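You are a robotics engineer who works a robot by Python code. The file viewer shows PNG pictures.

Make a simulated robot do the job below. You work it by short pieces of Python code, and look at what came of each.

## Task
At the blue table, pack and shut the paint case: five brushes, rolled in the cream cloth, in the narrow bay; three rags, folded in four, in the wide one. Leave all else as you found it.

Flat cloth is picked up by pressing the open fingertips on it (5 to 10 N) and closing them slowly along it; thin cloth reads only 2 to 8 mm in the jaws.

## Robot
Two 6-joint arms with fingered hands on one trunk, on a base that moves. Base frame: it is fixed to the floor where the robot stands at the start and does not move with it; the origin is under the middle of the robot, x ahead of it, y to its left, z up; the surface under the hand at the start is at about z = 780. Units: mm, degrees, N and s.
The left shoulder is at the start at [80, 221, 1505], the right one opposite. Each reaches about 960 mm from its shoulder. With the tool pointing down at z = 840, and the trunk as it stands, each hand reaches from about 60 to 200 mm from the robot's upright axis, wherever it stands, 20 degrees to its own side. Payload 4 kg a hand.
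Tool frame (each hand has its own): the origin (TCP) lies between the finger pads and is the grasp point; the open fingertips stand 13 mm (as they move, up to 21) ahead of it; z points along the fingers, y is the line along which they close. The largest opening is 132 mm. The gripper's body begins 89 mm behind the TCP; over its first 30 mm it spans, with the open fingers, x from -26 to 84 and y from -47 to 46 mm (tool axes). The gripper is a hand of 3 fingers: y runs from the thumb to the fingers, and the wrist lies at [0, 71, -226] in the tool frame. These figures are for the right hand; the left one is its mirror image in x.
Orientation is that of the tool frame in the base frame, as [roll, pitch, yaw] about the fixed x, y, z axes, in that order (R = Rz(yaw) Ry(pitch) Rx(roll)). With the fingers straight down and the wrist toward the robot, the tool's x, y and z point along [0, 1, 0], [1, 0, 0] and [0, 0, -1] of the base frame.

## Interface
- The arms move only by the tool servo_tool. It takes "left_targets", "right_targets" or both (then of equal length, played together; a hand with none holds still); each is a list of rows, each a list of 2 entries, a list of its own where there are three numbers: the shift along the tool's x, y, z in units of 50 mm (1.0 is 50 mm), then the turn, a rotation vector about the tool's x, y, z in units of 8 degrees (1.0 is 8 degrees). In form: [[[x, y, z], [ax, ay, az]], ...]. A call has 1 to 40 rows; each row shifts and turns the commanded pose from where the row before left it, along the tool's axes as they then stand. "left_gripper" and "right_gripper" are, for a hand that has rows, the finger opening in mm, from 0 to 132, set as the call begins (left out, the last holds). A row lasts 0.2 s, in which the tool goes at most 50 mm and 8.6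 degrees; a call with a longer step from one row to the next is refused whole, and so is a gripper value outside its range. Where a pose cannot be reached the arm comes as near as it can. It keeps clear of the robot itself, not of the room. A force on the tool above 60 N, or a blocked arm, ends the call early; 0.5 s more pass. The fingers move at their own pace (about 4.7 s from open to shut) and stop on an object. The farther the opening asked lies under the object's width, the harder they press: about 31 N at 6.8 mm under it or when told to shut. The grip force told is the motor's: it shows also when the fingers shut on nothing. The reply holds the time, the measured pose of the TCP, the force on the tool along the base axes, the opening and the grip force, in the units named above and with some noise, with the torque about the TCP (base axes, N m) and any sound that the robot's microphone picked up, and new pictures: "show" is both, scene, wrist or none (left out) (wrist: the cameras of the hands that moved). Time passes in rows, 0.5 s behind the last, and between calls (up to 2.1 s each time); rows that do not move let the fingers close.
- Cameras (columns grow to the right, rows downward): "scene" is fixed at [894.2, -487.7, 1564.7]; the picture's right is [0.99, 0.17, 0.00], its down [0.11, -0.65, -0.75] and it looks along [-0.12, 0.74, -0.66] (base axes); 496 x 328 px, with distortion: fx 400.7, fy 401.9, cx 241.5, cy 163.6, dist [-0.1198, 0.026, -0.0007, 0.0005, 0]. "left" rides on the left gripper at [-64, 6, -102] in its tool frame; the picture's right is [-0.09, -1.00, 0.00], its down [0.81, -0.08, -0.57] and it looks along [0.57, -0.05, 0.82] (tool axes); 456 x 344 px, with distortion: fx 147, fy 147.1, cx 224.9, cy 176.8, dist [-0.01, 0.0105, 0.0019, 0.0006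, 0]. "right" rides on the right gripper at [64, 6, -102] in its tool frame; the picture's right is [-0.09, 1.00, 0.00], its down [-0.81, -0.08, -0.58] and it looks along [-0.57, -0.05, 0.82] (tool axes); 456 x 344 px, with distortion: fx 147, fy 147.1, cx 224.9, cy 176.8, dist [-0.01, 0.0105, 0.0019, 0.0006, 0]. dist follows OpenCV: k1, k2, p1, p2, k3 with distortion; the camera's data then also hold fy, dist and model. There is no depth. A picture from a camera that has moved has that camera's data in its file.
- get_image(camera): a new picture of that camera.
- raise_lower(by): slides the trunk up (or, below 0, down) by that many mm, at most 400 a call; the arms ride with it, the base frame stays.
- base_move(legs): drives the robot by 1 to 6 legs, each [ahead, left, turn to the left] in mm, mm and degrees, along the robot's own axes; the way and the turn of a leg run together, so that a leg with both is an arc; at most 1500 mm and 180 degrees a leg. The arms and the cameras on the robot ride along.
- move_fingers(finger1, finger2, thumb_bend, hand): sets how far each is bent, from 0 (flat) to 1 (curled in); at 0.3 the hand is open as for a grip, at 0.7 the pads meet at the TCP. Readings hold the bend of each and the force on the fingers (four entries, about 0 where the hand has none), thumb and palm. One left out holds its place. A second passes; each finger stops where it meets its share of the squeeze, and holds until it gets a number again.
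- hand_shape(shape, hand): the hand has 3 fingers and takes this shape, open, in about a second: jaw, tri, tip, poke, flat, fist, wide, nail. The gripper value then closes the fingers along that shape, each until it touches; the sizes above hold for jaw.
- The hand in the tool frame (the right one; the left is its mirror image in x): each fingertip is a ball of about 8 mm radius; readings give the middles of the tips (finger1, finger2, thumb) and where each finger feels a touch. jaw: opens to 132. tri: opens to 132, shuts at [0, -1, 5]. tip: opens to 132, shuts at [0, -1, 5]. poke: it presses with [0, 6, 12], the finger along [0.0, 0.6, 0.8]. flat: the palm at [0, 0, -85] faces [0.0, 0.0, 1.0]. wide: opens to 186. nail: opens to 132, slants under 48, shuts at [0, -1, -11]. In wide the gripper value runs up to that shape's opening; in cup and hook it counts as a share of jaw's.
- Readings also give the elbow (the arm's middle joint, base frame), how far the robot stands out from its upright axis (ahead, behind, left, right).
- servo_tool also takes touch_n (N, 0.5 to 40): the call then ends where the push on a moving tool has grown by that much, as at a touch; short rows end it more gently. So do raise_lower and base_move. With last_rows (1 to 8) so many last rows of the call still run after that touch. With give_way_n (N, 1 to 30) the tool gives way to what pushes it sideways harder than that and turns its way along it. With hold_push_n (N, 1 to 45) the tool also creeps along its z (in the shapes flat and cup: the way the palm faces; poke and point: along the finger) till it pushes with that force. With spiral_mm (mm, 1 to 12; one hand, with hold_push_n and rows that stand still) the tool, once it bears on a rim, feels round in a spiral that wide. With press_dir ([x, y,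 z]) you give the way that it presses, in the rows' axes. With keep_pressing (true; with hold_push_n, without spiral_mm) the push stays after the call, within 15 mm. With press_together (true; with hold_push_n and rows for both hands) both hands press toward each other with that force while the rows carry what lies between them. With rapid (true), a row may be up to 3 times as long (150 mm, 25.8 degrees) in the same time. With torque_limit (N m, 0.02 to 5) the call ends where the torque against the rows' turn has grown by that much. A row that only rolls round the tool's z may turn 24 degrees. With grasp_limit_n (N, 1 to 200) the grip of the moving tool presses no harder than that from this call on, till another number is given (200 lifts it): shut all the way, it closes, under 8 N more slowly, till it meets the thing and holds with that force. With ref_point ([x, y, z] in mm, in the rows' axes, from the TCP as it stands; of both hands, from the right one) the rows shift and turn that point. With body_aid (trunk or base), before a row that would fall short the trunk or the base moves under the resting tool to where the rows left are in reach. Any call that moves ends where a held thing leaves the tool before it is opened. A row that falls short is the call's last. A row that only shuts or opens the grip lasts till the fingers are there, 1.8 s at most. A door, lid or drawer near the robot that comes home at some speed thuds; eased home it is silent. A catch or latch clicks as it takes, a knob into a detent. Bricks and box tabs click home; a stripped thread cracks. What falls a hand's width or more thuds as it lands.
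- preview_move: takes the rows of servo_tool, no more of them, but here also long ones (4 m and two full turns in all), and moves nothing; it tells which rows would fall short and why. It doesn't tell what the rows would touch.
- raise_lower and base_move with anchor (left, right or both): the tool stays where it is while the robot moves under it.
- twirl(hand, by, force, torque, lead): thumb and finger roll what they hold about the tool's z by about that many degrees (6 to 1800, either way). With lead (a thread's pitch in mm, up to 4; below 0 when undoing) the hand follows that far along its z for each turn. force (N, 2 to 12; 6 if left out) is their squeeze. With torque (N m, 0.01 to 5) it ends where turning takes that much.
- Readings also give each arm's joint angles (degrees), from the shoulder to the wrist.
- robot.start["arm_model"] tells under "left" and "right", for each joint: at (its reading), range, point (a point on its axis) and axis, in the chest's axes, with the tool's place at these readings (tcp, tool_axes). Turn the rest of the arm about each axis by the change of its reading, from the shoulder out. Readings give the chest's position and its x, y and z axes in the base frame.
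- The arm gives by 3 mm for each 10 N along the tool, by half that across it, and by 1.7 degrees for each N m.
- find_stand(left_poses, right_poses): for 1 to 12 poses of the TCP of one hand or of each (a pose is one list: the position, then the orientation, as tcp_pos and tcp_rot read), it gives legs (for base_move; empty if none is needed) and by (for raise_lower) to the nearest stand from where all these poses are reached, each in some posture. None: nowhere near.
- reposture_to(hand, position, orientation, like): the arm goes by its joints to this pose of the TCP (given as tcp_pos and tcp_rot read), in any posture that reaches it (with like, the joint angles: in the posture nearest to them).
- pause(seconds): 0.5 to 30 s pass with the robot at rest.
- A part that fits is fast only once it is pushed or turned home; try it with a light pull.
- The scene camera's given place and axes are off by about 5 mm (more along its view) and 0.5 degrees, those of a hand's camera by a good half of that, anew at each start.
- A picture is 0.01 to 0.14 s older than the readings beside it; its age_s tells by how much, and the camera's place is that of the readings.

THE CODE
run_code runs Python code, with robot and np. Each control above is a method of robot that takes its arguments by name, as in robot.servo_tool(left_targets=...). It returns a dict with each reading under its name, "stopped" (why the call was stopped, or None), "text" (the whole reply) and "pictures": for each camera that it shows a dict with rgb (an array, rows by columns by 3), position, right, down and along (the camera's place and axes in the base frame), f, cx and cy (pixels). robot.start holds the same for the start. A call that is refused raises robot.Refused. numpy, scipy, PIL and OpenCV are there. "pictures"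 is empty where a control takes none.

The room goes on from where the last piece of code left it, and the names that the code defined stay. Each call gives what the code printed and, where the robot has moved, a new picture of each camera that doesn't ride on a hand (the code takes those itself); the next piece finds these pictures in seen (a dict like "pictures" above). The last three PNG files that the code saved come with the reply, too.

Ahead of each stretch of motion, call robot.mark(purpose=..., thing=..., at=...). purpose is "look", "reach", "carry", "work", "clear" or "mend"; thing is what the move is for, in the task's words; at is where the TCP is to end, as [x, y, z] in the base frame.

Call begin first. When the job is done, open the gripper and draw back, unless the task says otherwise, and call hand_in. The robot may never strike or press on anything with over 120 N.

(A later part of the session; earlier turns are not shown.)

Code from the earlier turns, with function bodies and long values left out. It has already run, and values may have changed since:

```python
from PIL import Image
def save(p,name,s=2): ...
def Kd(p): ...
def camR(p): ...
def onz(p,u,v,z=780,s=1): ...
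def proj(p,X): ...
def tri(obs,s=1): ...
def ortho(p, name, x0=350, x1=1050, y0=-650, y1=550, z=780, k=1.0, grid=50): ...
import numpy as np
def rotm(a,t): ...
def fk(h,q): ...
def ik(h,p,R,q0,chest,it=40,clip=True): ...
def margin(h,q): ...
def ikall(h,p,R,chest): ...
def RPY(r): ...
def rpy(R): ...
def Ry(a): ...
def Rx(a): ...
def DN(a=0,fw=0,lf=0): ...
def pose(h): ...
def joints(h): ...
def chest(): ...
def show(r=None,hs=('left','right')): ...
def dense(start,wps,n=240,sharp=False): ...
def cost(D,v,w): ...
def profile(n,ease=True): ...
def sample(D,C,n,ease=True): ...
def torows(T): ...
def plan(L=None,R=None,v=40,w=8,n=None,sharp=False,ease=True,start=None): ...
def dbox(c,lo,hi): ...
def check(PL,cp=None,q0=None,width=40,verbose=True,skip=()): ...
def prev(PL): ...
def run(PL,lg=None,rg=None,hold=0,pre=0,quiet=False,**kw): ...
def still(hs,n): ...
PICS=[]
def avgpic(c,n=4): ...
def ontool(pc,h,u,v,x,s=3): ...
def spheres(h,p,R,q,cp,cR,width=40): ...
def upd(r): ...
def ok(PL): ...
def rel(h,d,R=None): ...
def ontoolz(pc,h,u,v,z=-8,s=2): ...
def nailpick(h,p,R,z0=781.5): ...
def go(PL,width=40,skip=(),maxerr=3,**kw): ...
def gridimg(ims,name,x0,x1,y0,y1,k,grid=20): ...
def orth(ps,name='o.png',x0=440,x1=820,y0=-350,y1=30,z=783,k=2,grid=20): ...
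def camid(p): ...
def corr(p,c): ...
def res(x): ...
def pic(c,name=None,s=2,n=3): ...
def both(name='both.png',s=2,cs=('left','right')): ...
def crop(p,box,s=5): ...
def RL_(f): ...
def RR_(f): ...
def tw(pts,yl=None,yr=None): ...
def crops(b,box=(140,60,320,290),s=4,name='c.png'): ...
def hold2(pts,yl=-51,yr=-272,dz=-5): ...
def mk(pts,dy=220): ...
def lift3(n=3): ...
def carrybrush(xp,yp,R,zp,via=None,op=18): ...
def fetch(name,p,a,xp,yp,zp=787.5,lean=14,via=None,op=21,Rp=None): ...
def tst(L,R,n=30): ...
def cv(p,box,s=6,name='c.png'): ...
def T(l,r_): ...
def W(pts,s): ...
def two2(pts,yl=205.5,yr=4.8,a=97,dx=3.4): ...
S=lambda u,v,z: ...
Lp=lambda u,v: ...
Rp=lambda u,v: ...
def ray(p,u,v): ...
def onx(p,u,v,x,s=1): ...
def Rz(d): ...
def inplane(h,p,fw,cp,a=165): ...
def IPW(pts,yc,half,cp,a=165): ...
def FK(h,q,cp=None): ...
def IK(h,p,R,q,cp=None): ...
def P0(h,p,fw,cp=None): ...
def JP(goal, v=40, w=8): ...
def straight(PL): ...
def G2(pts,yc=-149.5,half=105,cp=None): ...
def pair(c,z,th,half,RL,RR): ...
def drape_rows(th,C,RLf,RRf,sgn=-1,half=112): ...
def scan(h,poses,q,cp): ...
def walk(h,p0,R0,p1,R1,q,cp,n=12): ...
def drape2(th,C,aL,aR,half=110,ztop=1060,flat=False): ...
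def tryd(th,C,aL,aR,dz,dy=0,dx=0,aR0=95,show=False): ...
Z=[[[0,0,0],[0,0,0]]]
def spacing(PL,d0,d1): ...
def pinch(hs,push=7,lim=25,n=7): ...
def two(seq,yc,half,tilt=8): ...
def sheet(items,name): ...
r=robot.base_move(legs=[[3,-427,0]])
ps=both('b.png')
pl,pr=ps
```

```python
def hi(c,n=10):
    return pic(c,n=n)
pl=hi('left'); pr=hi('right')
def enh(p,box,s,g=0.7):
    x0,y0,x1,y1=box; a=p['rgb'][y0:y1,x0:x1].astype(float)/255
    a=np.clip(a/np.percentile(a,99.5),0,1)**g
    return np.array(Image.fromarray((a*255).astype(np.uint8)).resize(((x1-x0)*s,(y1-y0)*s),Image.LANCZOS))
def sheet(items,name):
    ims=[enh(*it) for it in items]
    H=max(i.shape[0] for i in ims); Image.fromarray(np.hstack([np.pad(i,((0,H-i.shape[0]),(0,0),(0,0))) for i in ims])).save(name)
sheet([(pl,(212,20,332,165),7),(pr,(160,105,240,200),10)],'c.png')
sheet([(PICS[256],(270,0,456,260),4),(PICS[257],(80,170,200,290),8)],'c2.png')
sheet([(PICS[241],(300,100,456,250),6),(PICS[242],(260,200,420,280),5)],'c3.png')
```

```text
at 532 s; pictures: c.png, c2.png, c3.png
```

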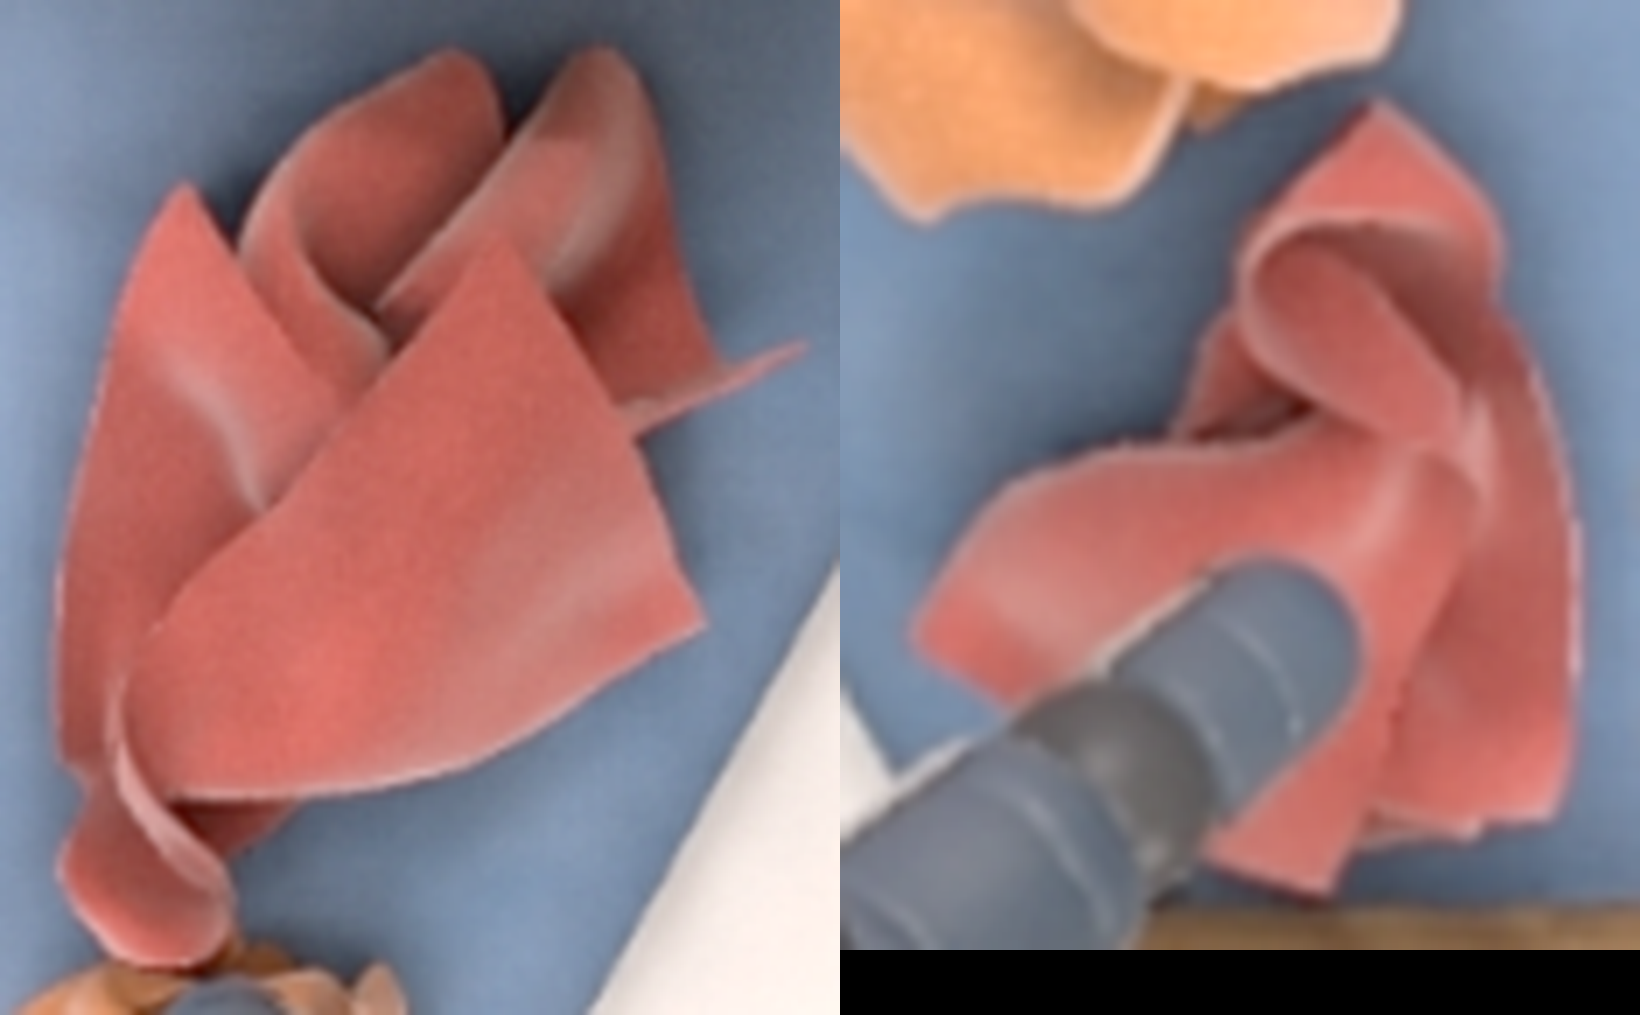

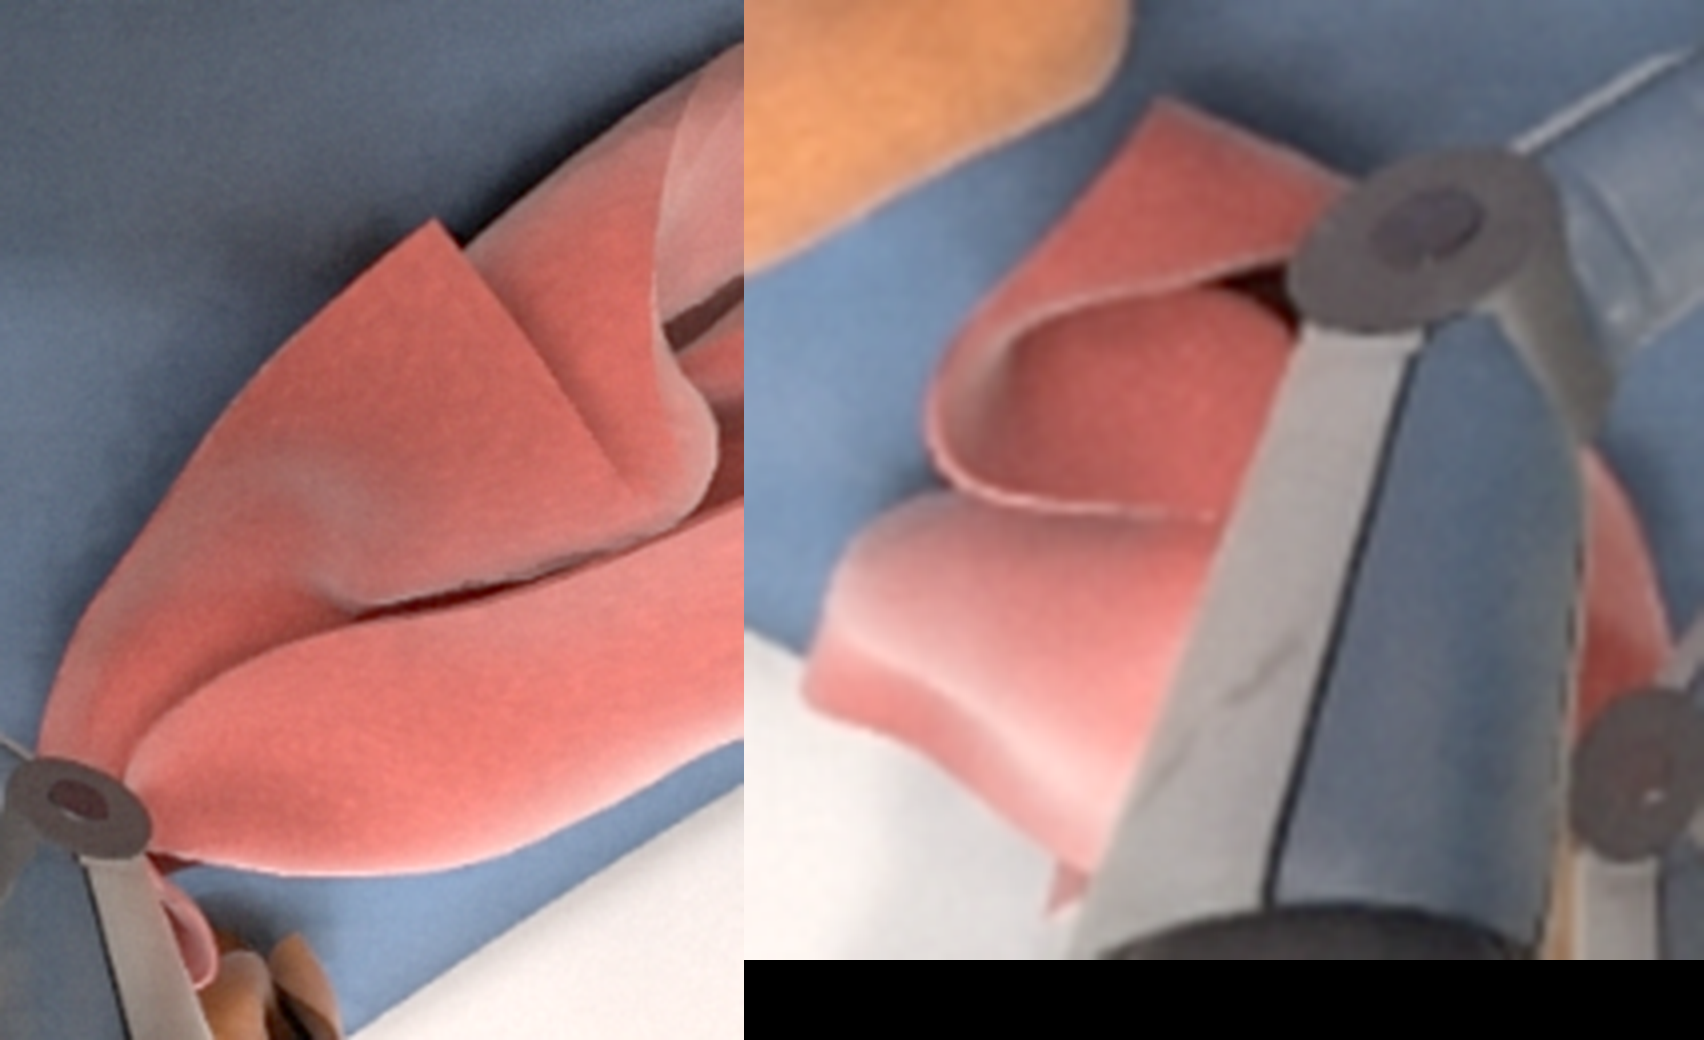

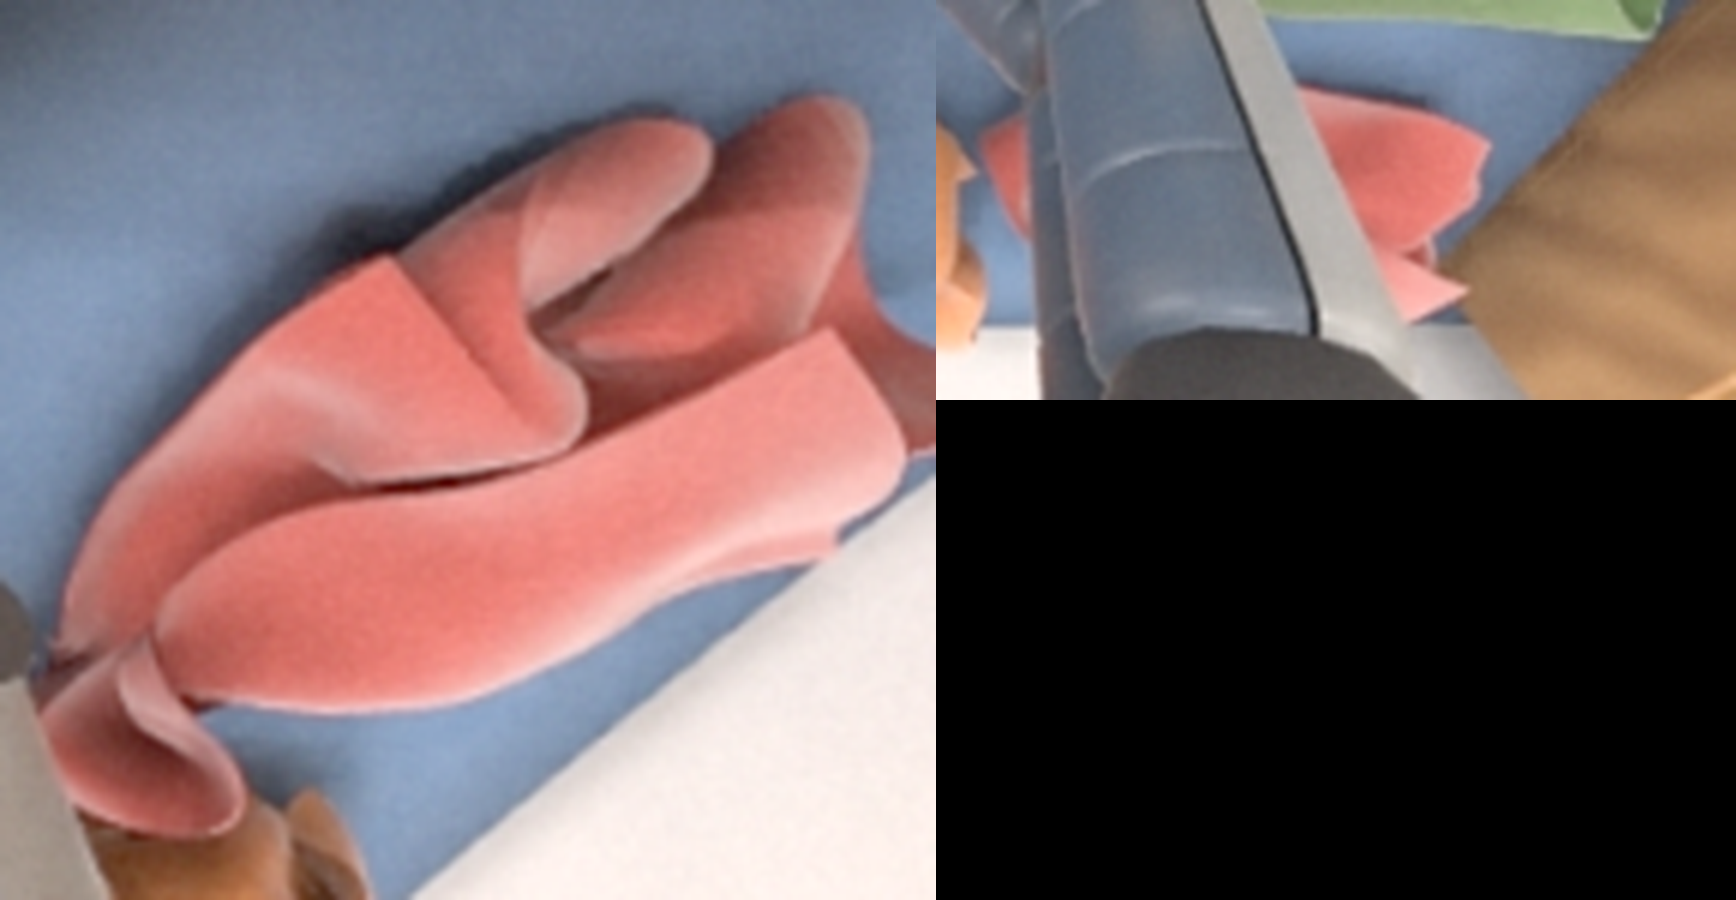

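```python
def px(box,s,u,v,off=0): return box[0]+(u-off+.5)/s-.5, box[1]+(v+.5)/s-.5
bl=(212,20); br=(160,105)
P3=tri([(pl,*px(bl,7,705,627)),(pr,*px(br,10,912,645,840)),(PICS[254],*px((260,0),4,678,562)),(PICS[257],*px((80,170),8,803,695,744))]); print('P3',P3)
P2=tri([(pl,*px(bl,7,492,235)),(pr,*px(br,10,1332,893,840)),(PICS[254],*px((260,0),4,678,238))]); print('P2',P2)
P4=tri([(pl,*px(bl,7,806,345)),(PICS[257],*px((80,170),8,1047,915,744)),(PICS[258],*px((220,25),6,1255,220,784))]); print('P4',P4)
P1=tri([(pl,*px(bl,7,183,183)),(PICS[256],*px((270,0),4,436,220)),(pr,*px(br,10,1558,815,840))]); print('P1',P1)
P5=tri([(pr,*px(br,10,1378,100,840)),(PICS[257],*px((80,170),8,1163,98,744))]); print('P5',P5)
c0,cR=chest(); pL,RL=pose('left'); qL0=joints('left'); pR,RR=pose('right'); qR0=joints('right')
for dz in (-60,-100,-140):
  for a,fw in ((-90,25),(-100,30),(-110,25),(-120,20),(-135,15)):
    q,e=walk('left',pL,RL,(948,-84,800),DN(a,fw),qL0,c0+[0,0,dz]); print(dz,a,fw,q.round(),round(e,1))
```

```text
P3 (array([960.1, -85.4, 803.1]), [0.7, 0.6, 0.2, 1.1])
P2 (array([871.3, -27. , 826.7]), [0.4, 0.8, 0.7])
P4 (array([936.2, -34.2, 822.8]), [1.0, 1.2, 1.1])
P1 (array([821.9, -28.2, 804.3]), [1.4, 0.8, 2.2])
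P5 (array([ 838.4, -189.2,  786.8]), [0.1, 0.1])
-60 -90 25 [-20.  45.  27. -44. -72. -48.] 71.2
-60 -100 30 [-21.  44.  27. -53. -64. -48.] 56.6
-60 -110 25 [-21.  52.   9. -59. -55. -49.] 66.2
-60 -120 20 [-20.  40.  36. -52. -57. -74.] 52.0
-60 -135 15 [-19.  45.  27. -48. -48. -90.] 61.0
-100 -90 25 [-20.  48.  27. -45. -74. -49.] 51.1
-100 -100 30 [-21.  46.  27. -54. -66. -49.] 35.4
-100 -110 25 [-21.  59.   2. -60. -56. -48.] 40.5
-100 -120 20 [-20.  59.   2. -60. -52. -59.] 42.5
-100 -135 15 [-19.  58.   5. -58. -44. -77.] 43.6
-140 -90 25 [-20.  51.  27. -45. -77. -50.] 32.7
-140 -100 30 [-21.  67.   2. -62. -57. -31.] 13.1
-140 -110 25 [-21.  49.  27. -54. -65. -62.] 17.8
-140 -120 20 [-20.  50.  27. -53. -61. -74.] 19.6
-140 -135 15 [-19.  68.   2. -63. -42. -70.] 17.9
at 532 s; pictures: none, as the robot has not moved
```

```python
print(tri([(pl,*px(bl,7,232,905)),(pr,*px(br,10,1243,290,840))]))
robot.mark(purpose='reach',thing='red rag',at=[845,-162,800])
PL=plan(L=[((775,-40,965),DN(-180,6,-15)),((745,20,985),DN(-178,6,-28))],R=[((840,-168,880),DN(177,5,4)),((845,-162,830),DN(176,4,3)),((845,-162,801),DN(176,4,3))],v=25)
r=go(PL,width=62,rg=62,lg=36)
ps=both('b.png'); pl,pr=ps
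```

```text
(array([ 863.8, -166.2,  809. ]), [0.8, 0.8])
left rows 9 ikerr 5.4 margin 0 maxstep 6 qend [   5.    8.   99.   25.  -62. -172.] {}
right rows 9 ikerr 28.8 margin 3 maxstep 21 qend [ -20.   44.   15.  -35.  -21. -128.] {}
  arms gap (-23, 0, 'wrist', 'wrist')
Traceback (most recent call last):
  File "code191", line 5, in <module>
    r=go(PL,width=62,rg=62,lg=36)
  File "code28", line 10, in go
    if bad or not ok(PL): raise SystemExit('not run')
                          ^^^^^^^^^^^^^^^^^^^^^^^^^^^
SystemExit: not run
at 532 s; pictures: none, as the robot has not moved
```

```python
r=robot.raise_lower(by=-60); upd(r)
PL=plan(L=[((770,-45,915),DN(-175,6,-15)),((735,5,945),DN(-168,8,-26))],R=[((835,-170,868),DN(176,5,4)),((842,-162,835),DN(175,5,3)),((842,-162,800),DN(175,4,3))],v=22)
r=go(PL,width=62,rg=62,lg=36,pre=0)
ps=both('b.png'); pl,pr=ps
```

```text
left rows 9 ikerr 0.1 margin 13 maxstep 4 qend [   1.    7.  106.   12.  -65. -157.] {}
right rows 9 ikerr 0.2 margin 14 maxstep 6 qend [ -20.   34.   44.  -24.  -39. -140.] {}
  arms gap (-23, 0, 'wrist', 'wrist')
t 536.4 stopped None base [143.0, -142.6, -0.4] chest [147.0, -139.9, 1416.7] 
  left [733.9, 5.9, 944.1] [-178.1, -26.9, -76.7] F [0.5, -0.3, -0.4] w 35.1 g 0.0 q [   1.     6.   106.6   11.6  -65.5 -157.2] ff [0.0, 0.1, 0.0, 0.0, 0.0, 0.1]
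  right [842.1, -161.1, 799.5] [-175.8, 3.4, -94.8] F [0.6, 0.0, -0.5] w 61.5 g 0.1 q [ -20.4   32.8   46.3  -23.8  -39.3 -140.7] ff [0.0, 0.1, 0.0, 0.0, 0.0, 0.0]
at 536 s; pictures: scene, b.png
```

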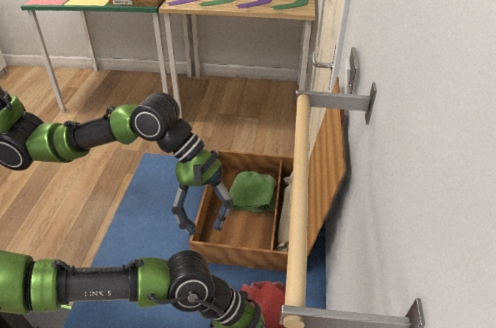

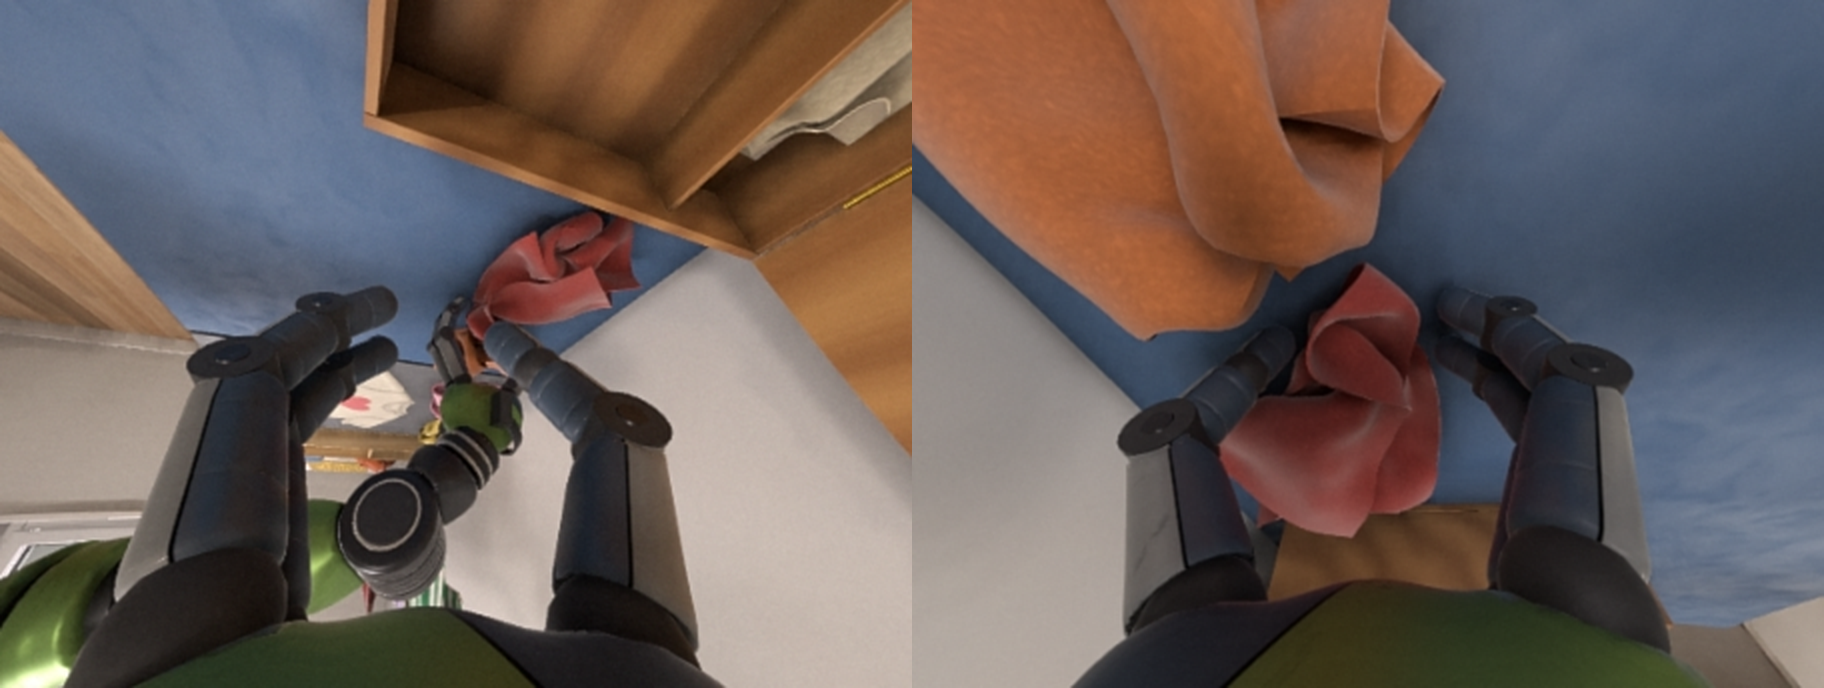

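```python
robot.mark(purpose='work',thing='red rag',at=[842,-161,800])
r=robot.servo_tool(right_targets=Z*10,right_gripper=0,grasp_limit_n=25); upd(r); print(r['right_width'],r['right_gripper_force'])
robot.mark(purpose='carry',thing='red rag',at=[735,-150,1130])
r=robot.raise_lower(by=60); upd(r); print(r['stopped'],r['right_width'])
PL=plan(R=[((810,-158,960),DN(176,6,4)),((735,-160,1130),DN(176,10,6))],v=35)
r=go(PL,width=0)
ps=both('b.png'); pl,pr=ps
s=pic('scene'); cv(s,(110,150,290,328),5,'s.png')
```

```text
0.0 25.0
None 0.0
right rows 11 ikerr 0.2 margin 18 maxstep 10 qend [ -25.   20.  112.  -17.  -85. -154.] {}
t 545.5 stopped None base [143.0, -142.6, -0.4] chest [146.7, -139.9, 1477.1] 
  right [734.9, -160.6, 1130.5] [-170.7, 6.7, -94.3] F [0.9, 1.2, -1.0] w 0.0 g 24.9 q [ -24.9   20.1  112.5  -17.5  -85.5 -154.3] ff [0.1, 0.0, 0.0, 0.1, 0.0, 0.0]
at 546 s; pictures: scene, b.png, s.png
```

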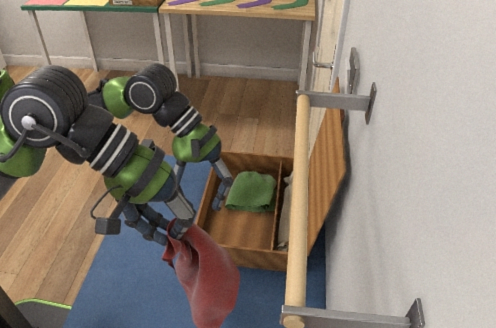

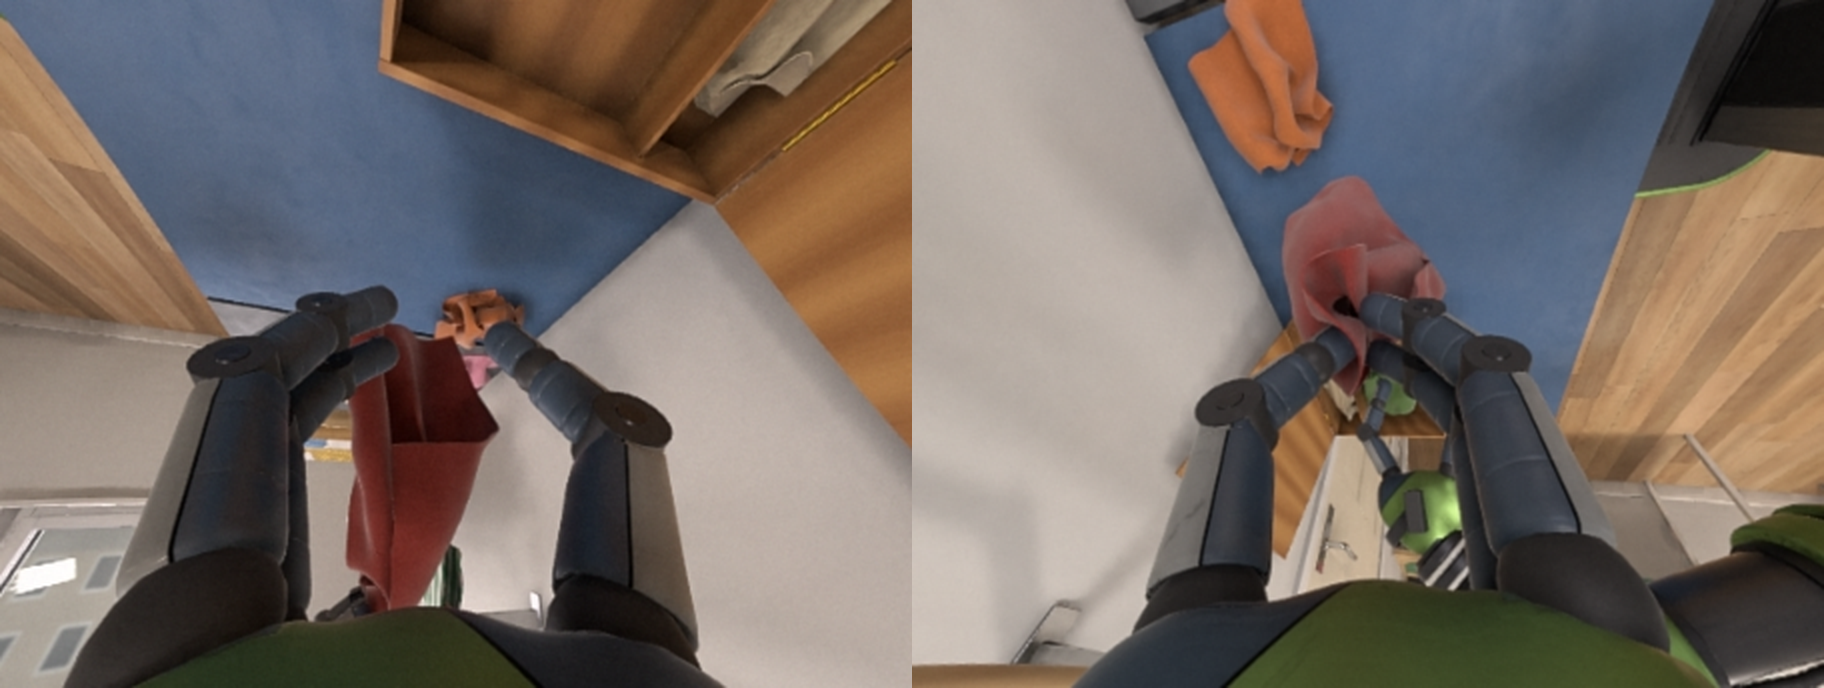

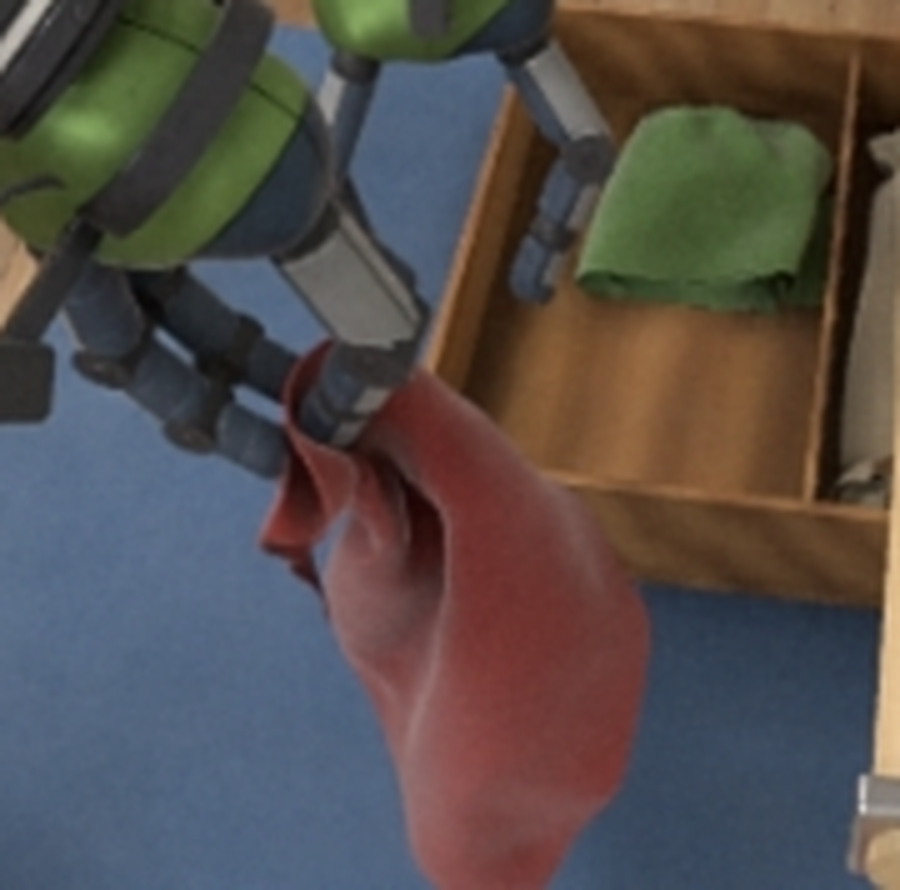

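```python
pl=hi('left'); pr=hi('right'); s=hi('scene')
sheet([(pl,(160,145,265,315),6,0.55),(pr,(175,80,275,205),8,0.7)],'c.png')
sheet([(s,(150,205,250,328),8,0.7)],'c2.png')
print(pl['position'],pl['along'])
```

```text
[ 705.9  105.6 1063.8] [ 0.3 -0.8 -0.5]
at 548 s; pictures: c.png, c2.png
```

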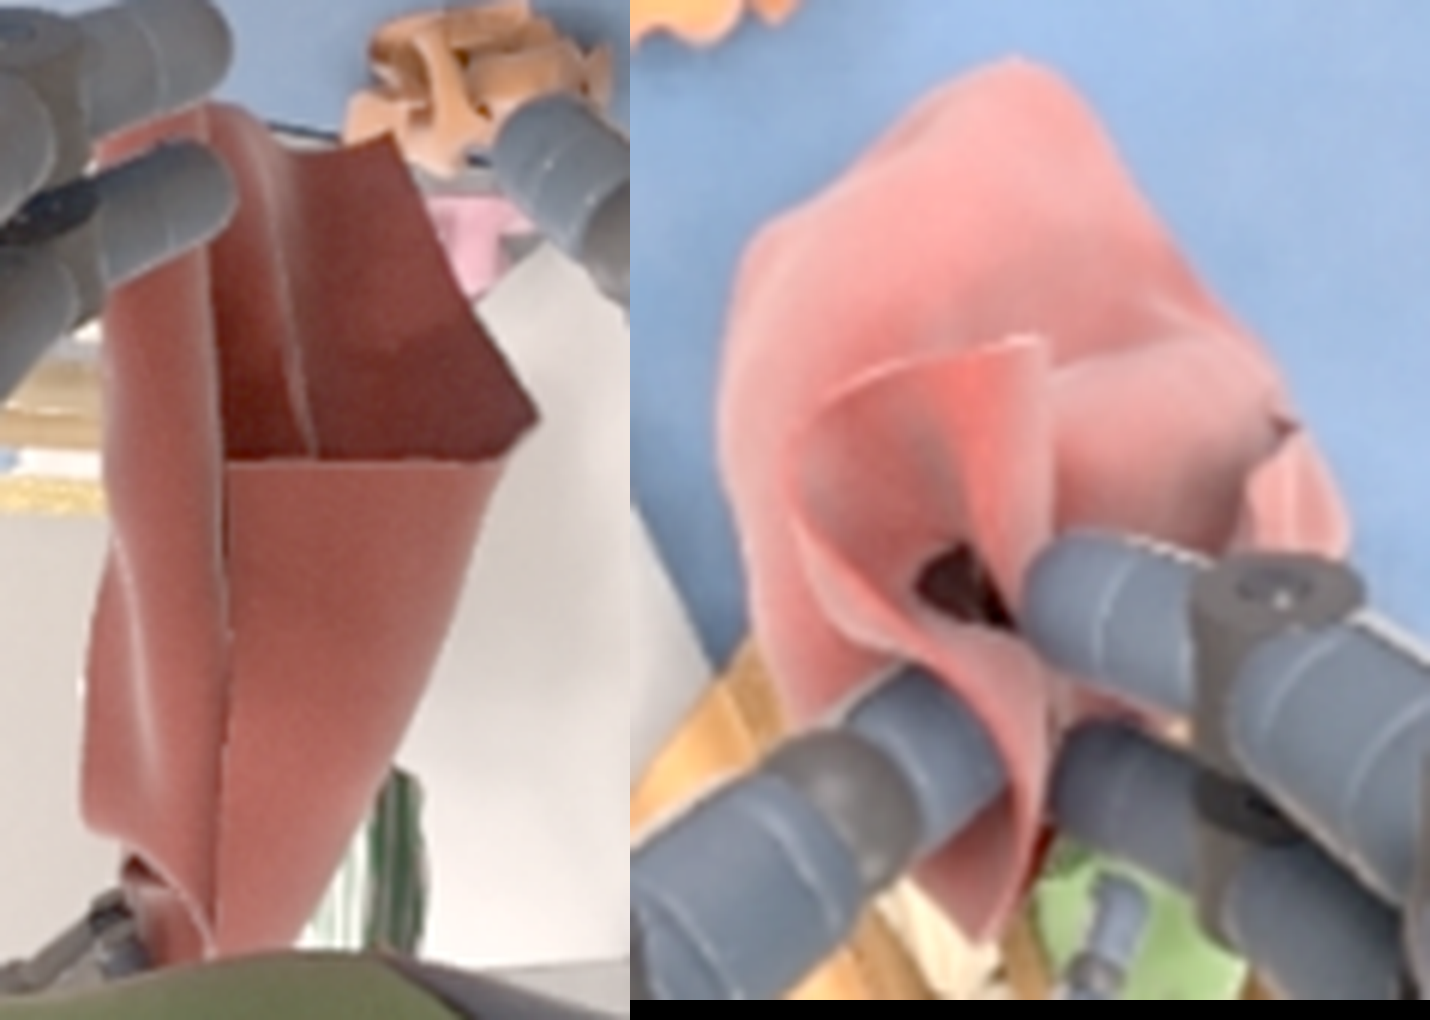

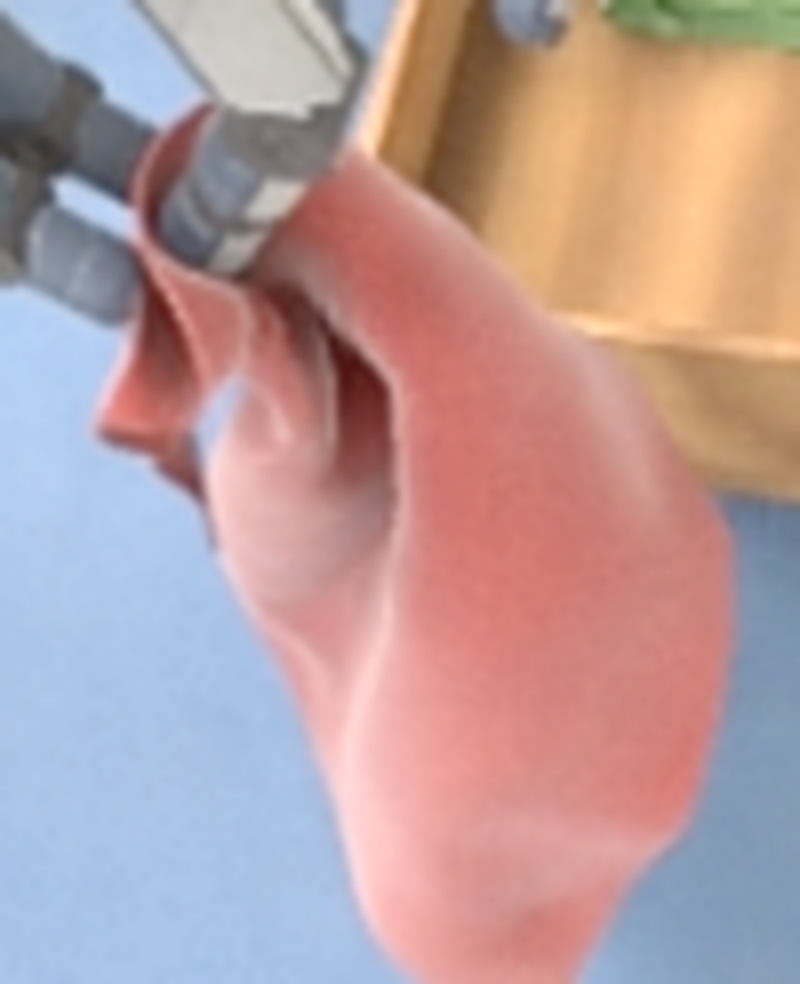

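```python
def ony(p,u,v,y):
    r_=ray(p,u,v); o=np.array(p['position']); return o+r_*(y-o[1])/r_[1]
bl=(160,145); br=(175,80); bs=(150,205)
for nm,(u,v) in dict(K1=(228,462),kink=(540,420),low=(392,135),conc=(290,152),K3=(205,105),l2=(100,145),sh=(85,820)).items():
    print(nm,[ony(pl,*px(bl,6,u,v),y).round().tolist() for y in (-110,-150,-190,-230)])
    for n2,(u2,v2) in dict(a=(1020,60),b=(760,235),c=(720,420),d=(1270,360),e=(1345,530)).items():
        X,e=tri([(pl,*px(bl,6,u,v)),(pr,*px(br,8,u2,v2,630))])
        if e[0]<4: print('    R',n2,X.round(),e)
    for n2,(u2,v2) in dict(a=(730,540),b=(685,830),c=(370,930)).items():
        X,e=tri([(pl,*px(bl,6,u,v)),(s,*px(bs,8,u2,v2))])
        if e[0]<4: print('    S',n2,X.round(),e)
```

```text
K1 [[739.0, -110.0, 1022.0], [745.0, -150.0, 1014.0], [751.0, -190.0, 1006.0], [758.0, -230.0, 998.0]]
    R a [ 751. -198. 1004.] [1.6, 1.6]
kink [[823.0, -110.0, 1004.0], [845.0, -150.0, 993.0], [866.0, -190.0, 982.0], [888.0, -230.0, 971.0]]
    S a [ 832. -127. 1000.] [0.2, 0.2]
low [[780.0, -110.0, 922.0], [793.0, -150.0, 896.0], [807.0, -190.0, 870.0], [821.0, -230.0, 843.0]]
conc [[749.0, -110.0, 934.0], [757.0, -150.0, 910.0], [765.0, -190.0, 886.0], [772.0, -230.0, 862.0]]
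    S c [ 760. -174.  896.] [1.4, 1.4]
K3 [[723.0, -110.0, 924.0], [726.0, -150.0, 898.0], [730.0, -190.0, 872.0], [733.0, -230.0, 846.0]]
l2 [[697.0, -110.0, 942.0], [696.0, -150.0, 920.0], [694.0, -190.0, 897.0], [693.0, -230.0, 875.0]]
    R e [698. -79. 960.] [0.8, 0.8]
sh [[718.0, -110.0, 1091.0], [720.0, -150.0, 1096.0], [722.0, -190.0, 1100.0], [724.0, -230.0, 1105.0]]
    R a [ 727. -215. 1104.] [3.2, 3.2]
at 548 s; pictures: none, as the robot has not moved
```

```python
robot.mark(purpose='carry',thing='red rag (lay out)',at=[535,-160,822])
Rw=[((775,-150,1095),DN(125,18,10)),((780,-150,1055),DN(95,22,14)),((745,-152,1010),DN(92,22,14)),((660,-156,925),DN(92,20,14)),((580,-160,850),DN(92,18,12)),((545,-160,822),DN(92,16,12))]
PL=plan(R=Rw,v=30)
n=len(PL['right'])-1
PL['left']=plan(L=[((735,10,1000),DN(-168,8,-24)),((745,-10,935),DN(-170,6,-18))],n=n)['left']
r=go(PL,width=20)
ps=both('b.png'); pl,pr=ps
orth([pl,pr],'o.png',x0=480,x1=860,y0=-330,y1=0,z=785,k=2)
```

```text
right rows 24 ikerr 0.2 margin 10 maxstep 8 qend [-41.  -5.  93. -31. -96. -45.] {}
left rows 24 ikerr 0.0 margin 13 maxstep 1 qend [  -4.    8.   94.    4.  -56. -158.] {}
t 553.4 stopped None base [143.0, -142.6, -0.4] chest [145.8, -140.2, 1477.1] 
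  right [546.0, -160.6, 821.5] [168.1, 16.2, 178.8] F [1.3, -0.2, -1.5] w 0.0 g 25.6 q [-41.5  -5.6  93.2 -31.1 -95.7 -44.4] ff [0.0, 0.1, 0.1, 0.1, 0.0, 0.0]
  left [745.4, -10.5, 935.5] [-177.3, -19.1, -79.4] F [-0.4, 0.2, 0.3] w 35.1 g 0.0 q [  -4.3    7.2   95.1    3.7  -56.4 -158.1] ff [0.0, 0.1, 0.1, 0.1, 0.0, 0.1]
at 554 s; pictures: scene, b.png, o.png
```

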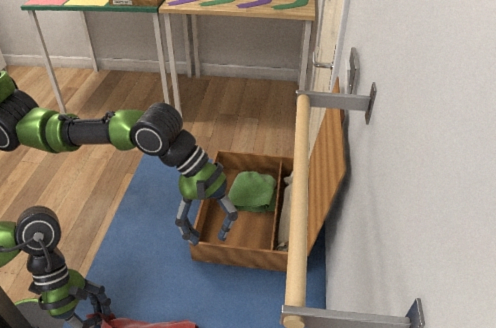

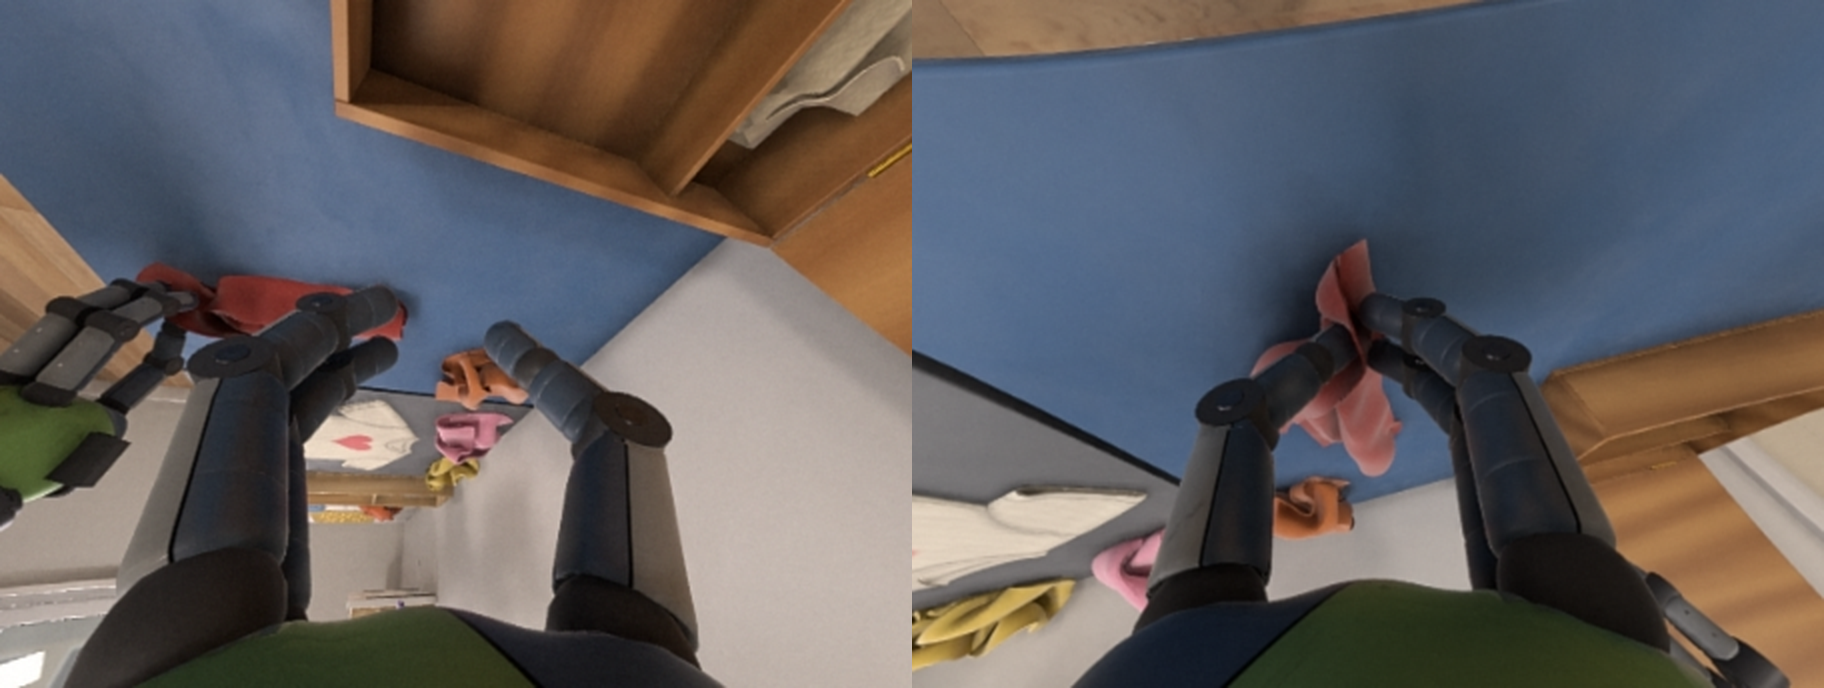

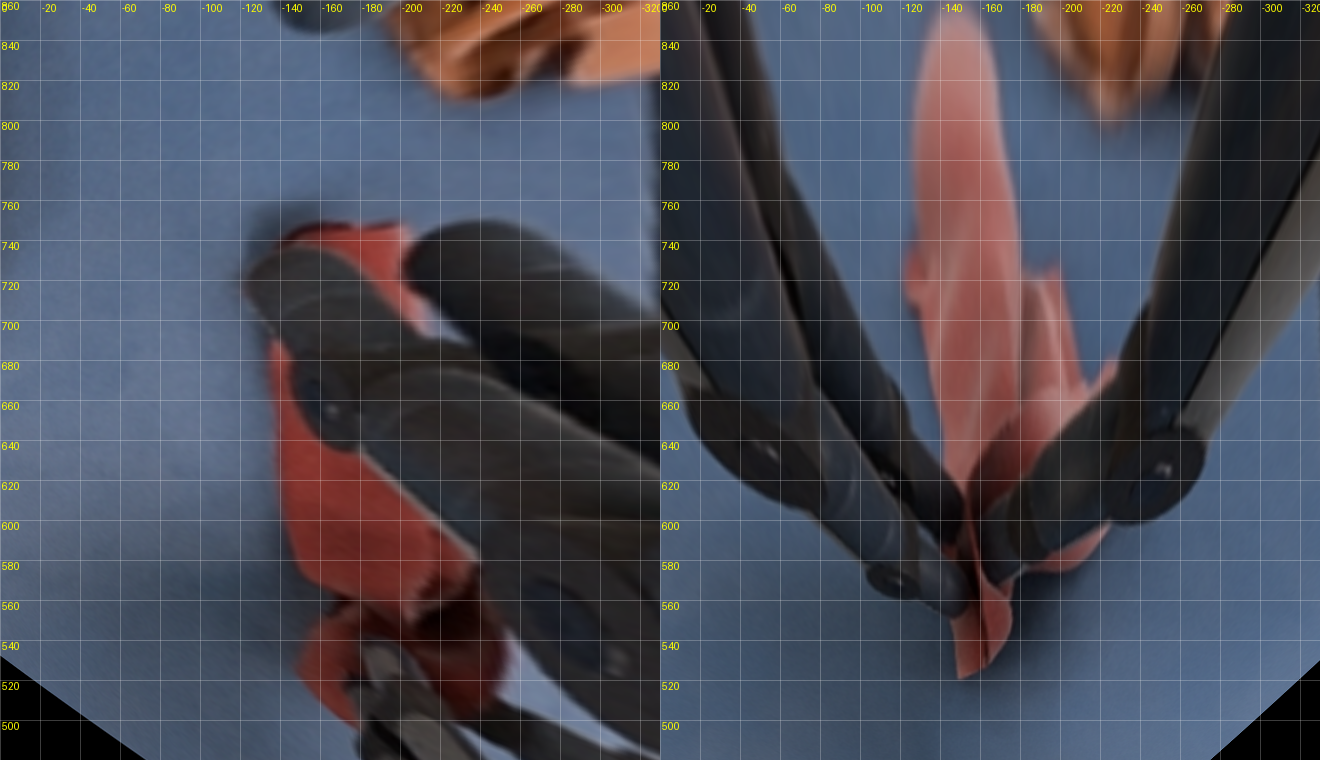

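```python
robot.mark(purpose='reach',thing='red rag corner',at=[745,-150,900])
PL=plan(L=[((750,-150,900),DN(-180,3,-12))],v=30)
r=go(PL,width=36)
pl=hi('left'); save(pl,'b.png',2); pr=hi('right')
sheet([(pl,(60,100,290,230),7,0.6)],'c.png')
```

```text
left rows 6 ikerr 0.3 margin 15 maxstep 4 qend [ -22.   16.   79.   -9.  -51. -150.] {}
  arms gap (19, 6, 'forearm', 'wrist')
t 555.2 stopped None base [143.0, -142.6, -0.4] chest [146.0, -141.0, 1477.1] 
  left [750.0, -149.8, 898.5] [-176.8, -11.5, -90.0] F [0.1, 0.2, 0.7] w 35.1 g 0.2 q [ -22.5   15.1   79.9   -9.6  -51.4 -149.7] ff [0.1, 0.0, 0.0, 0.0, 0.0, 0.0]
at 555 s; pictures: scene, b.png, c.png
```

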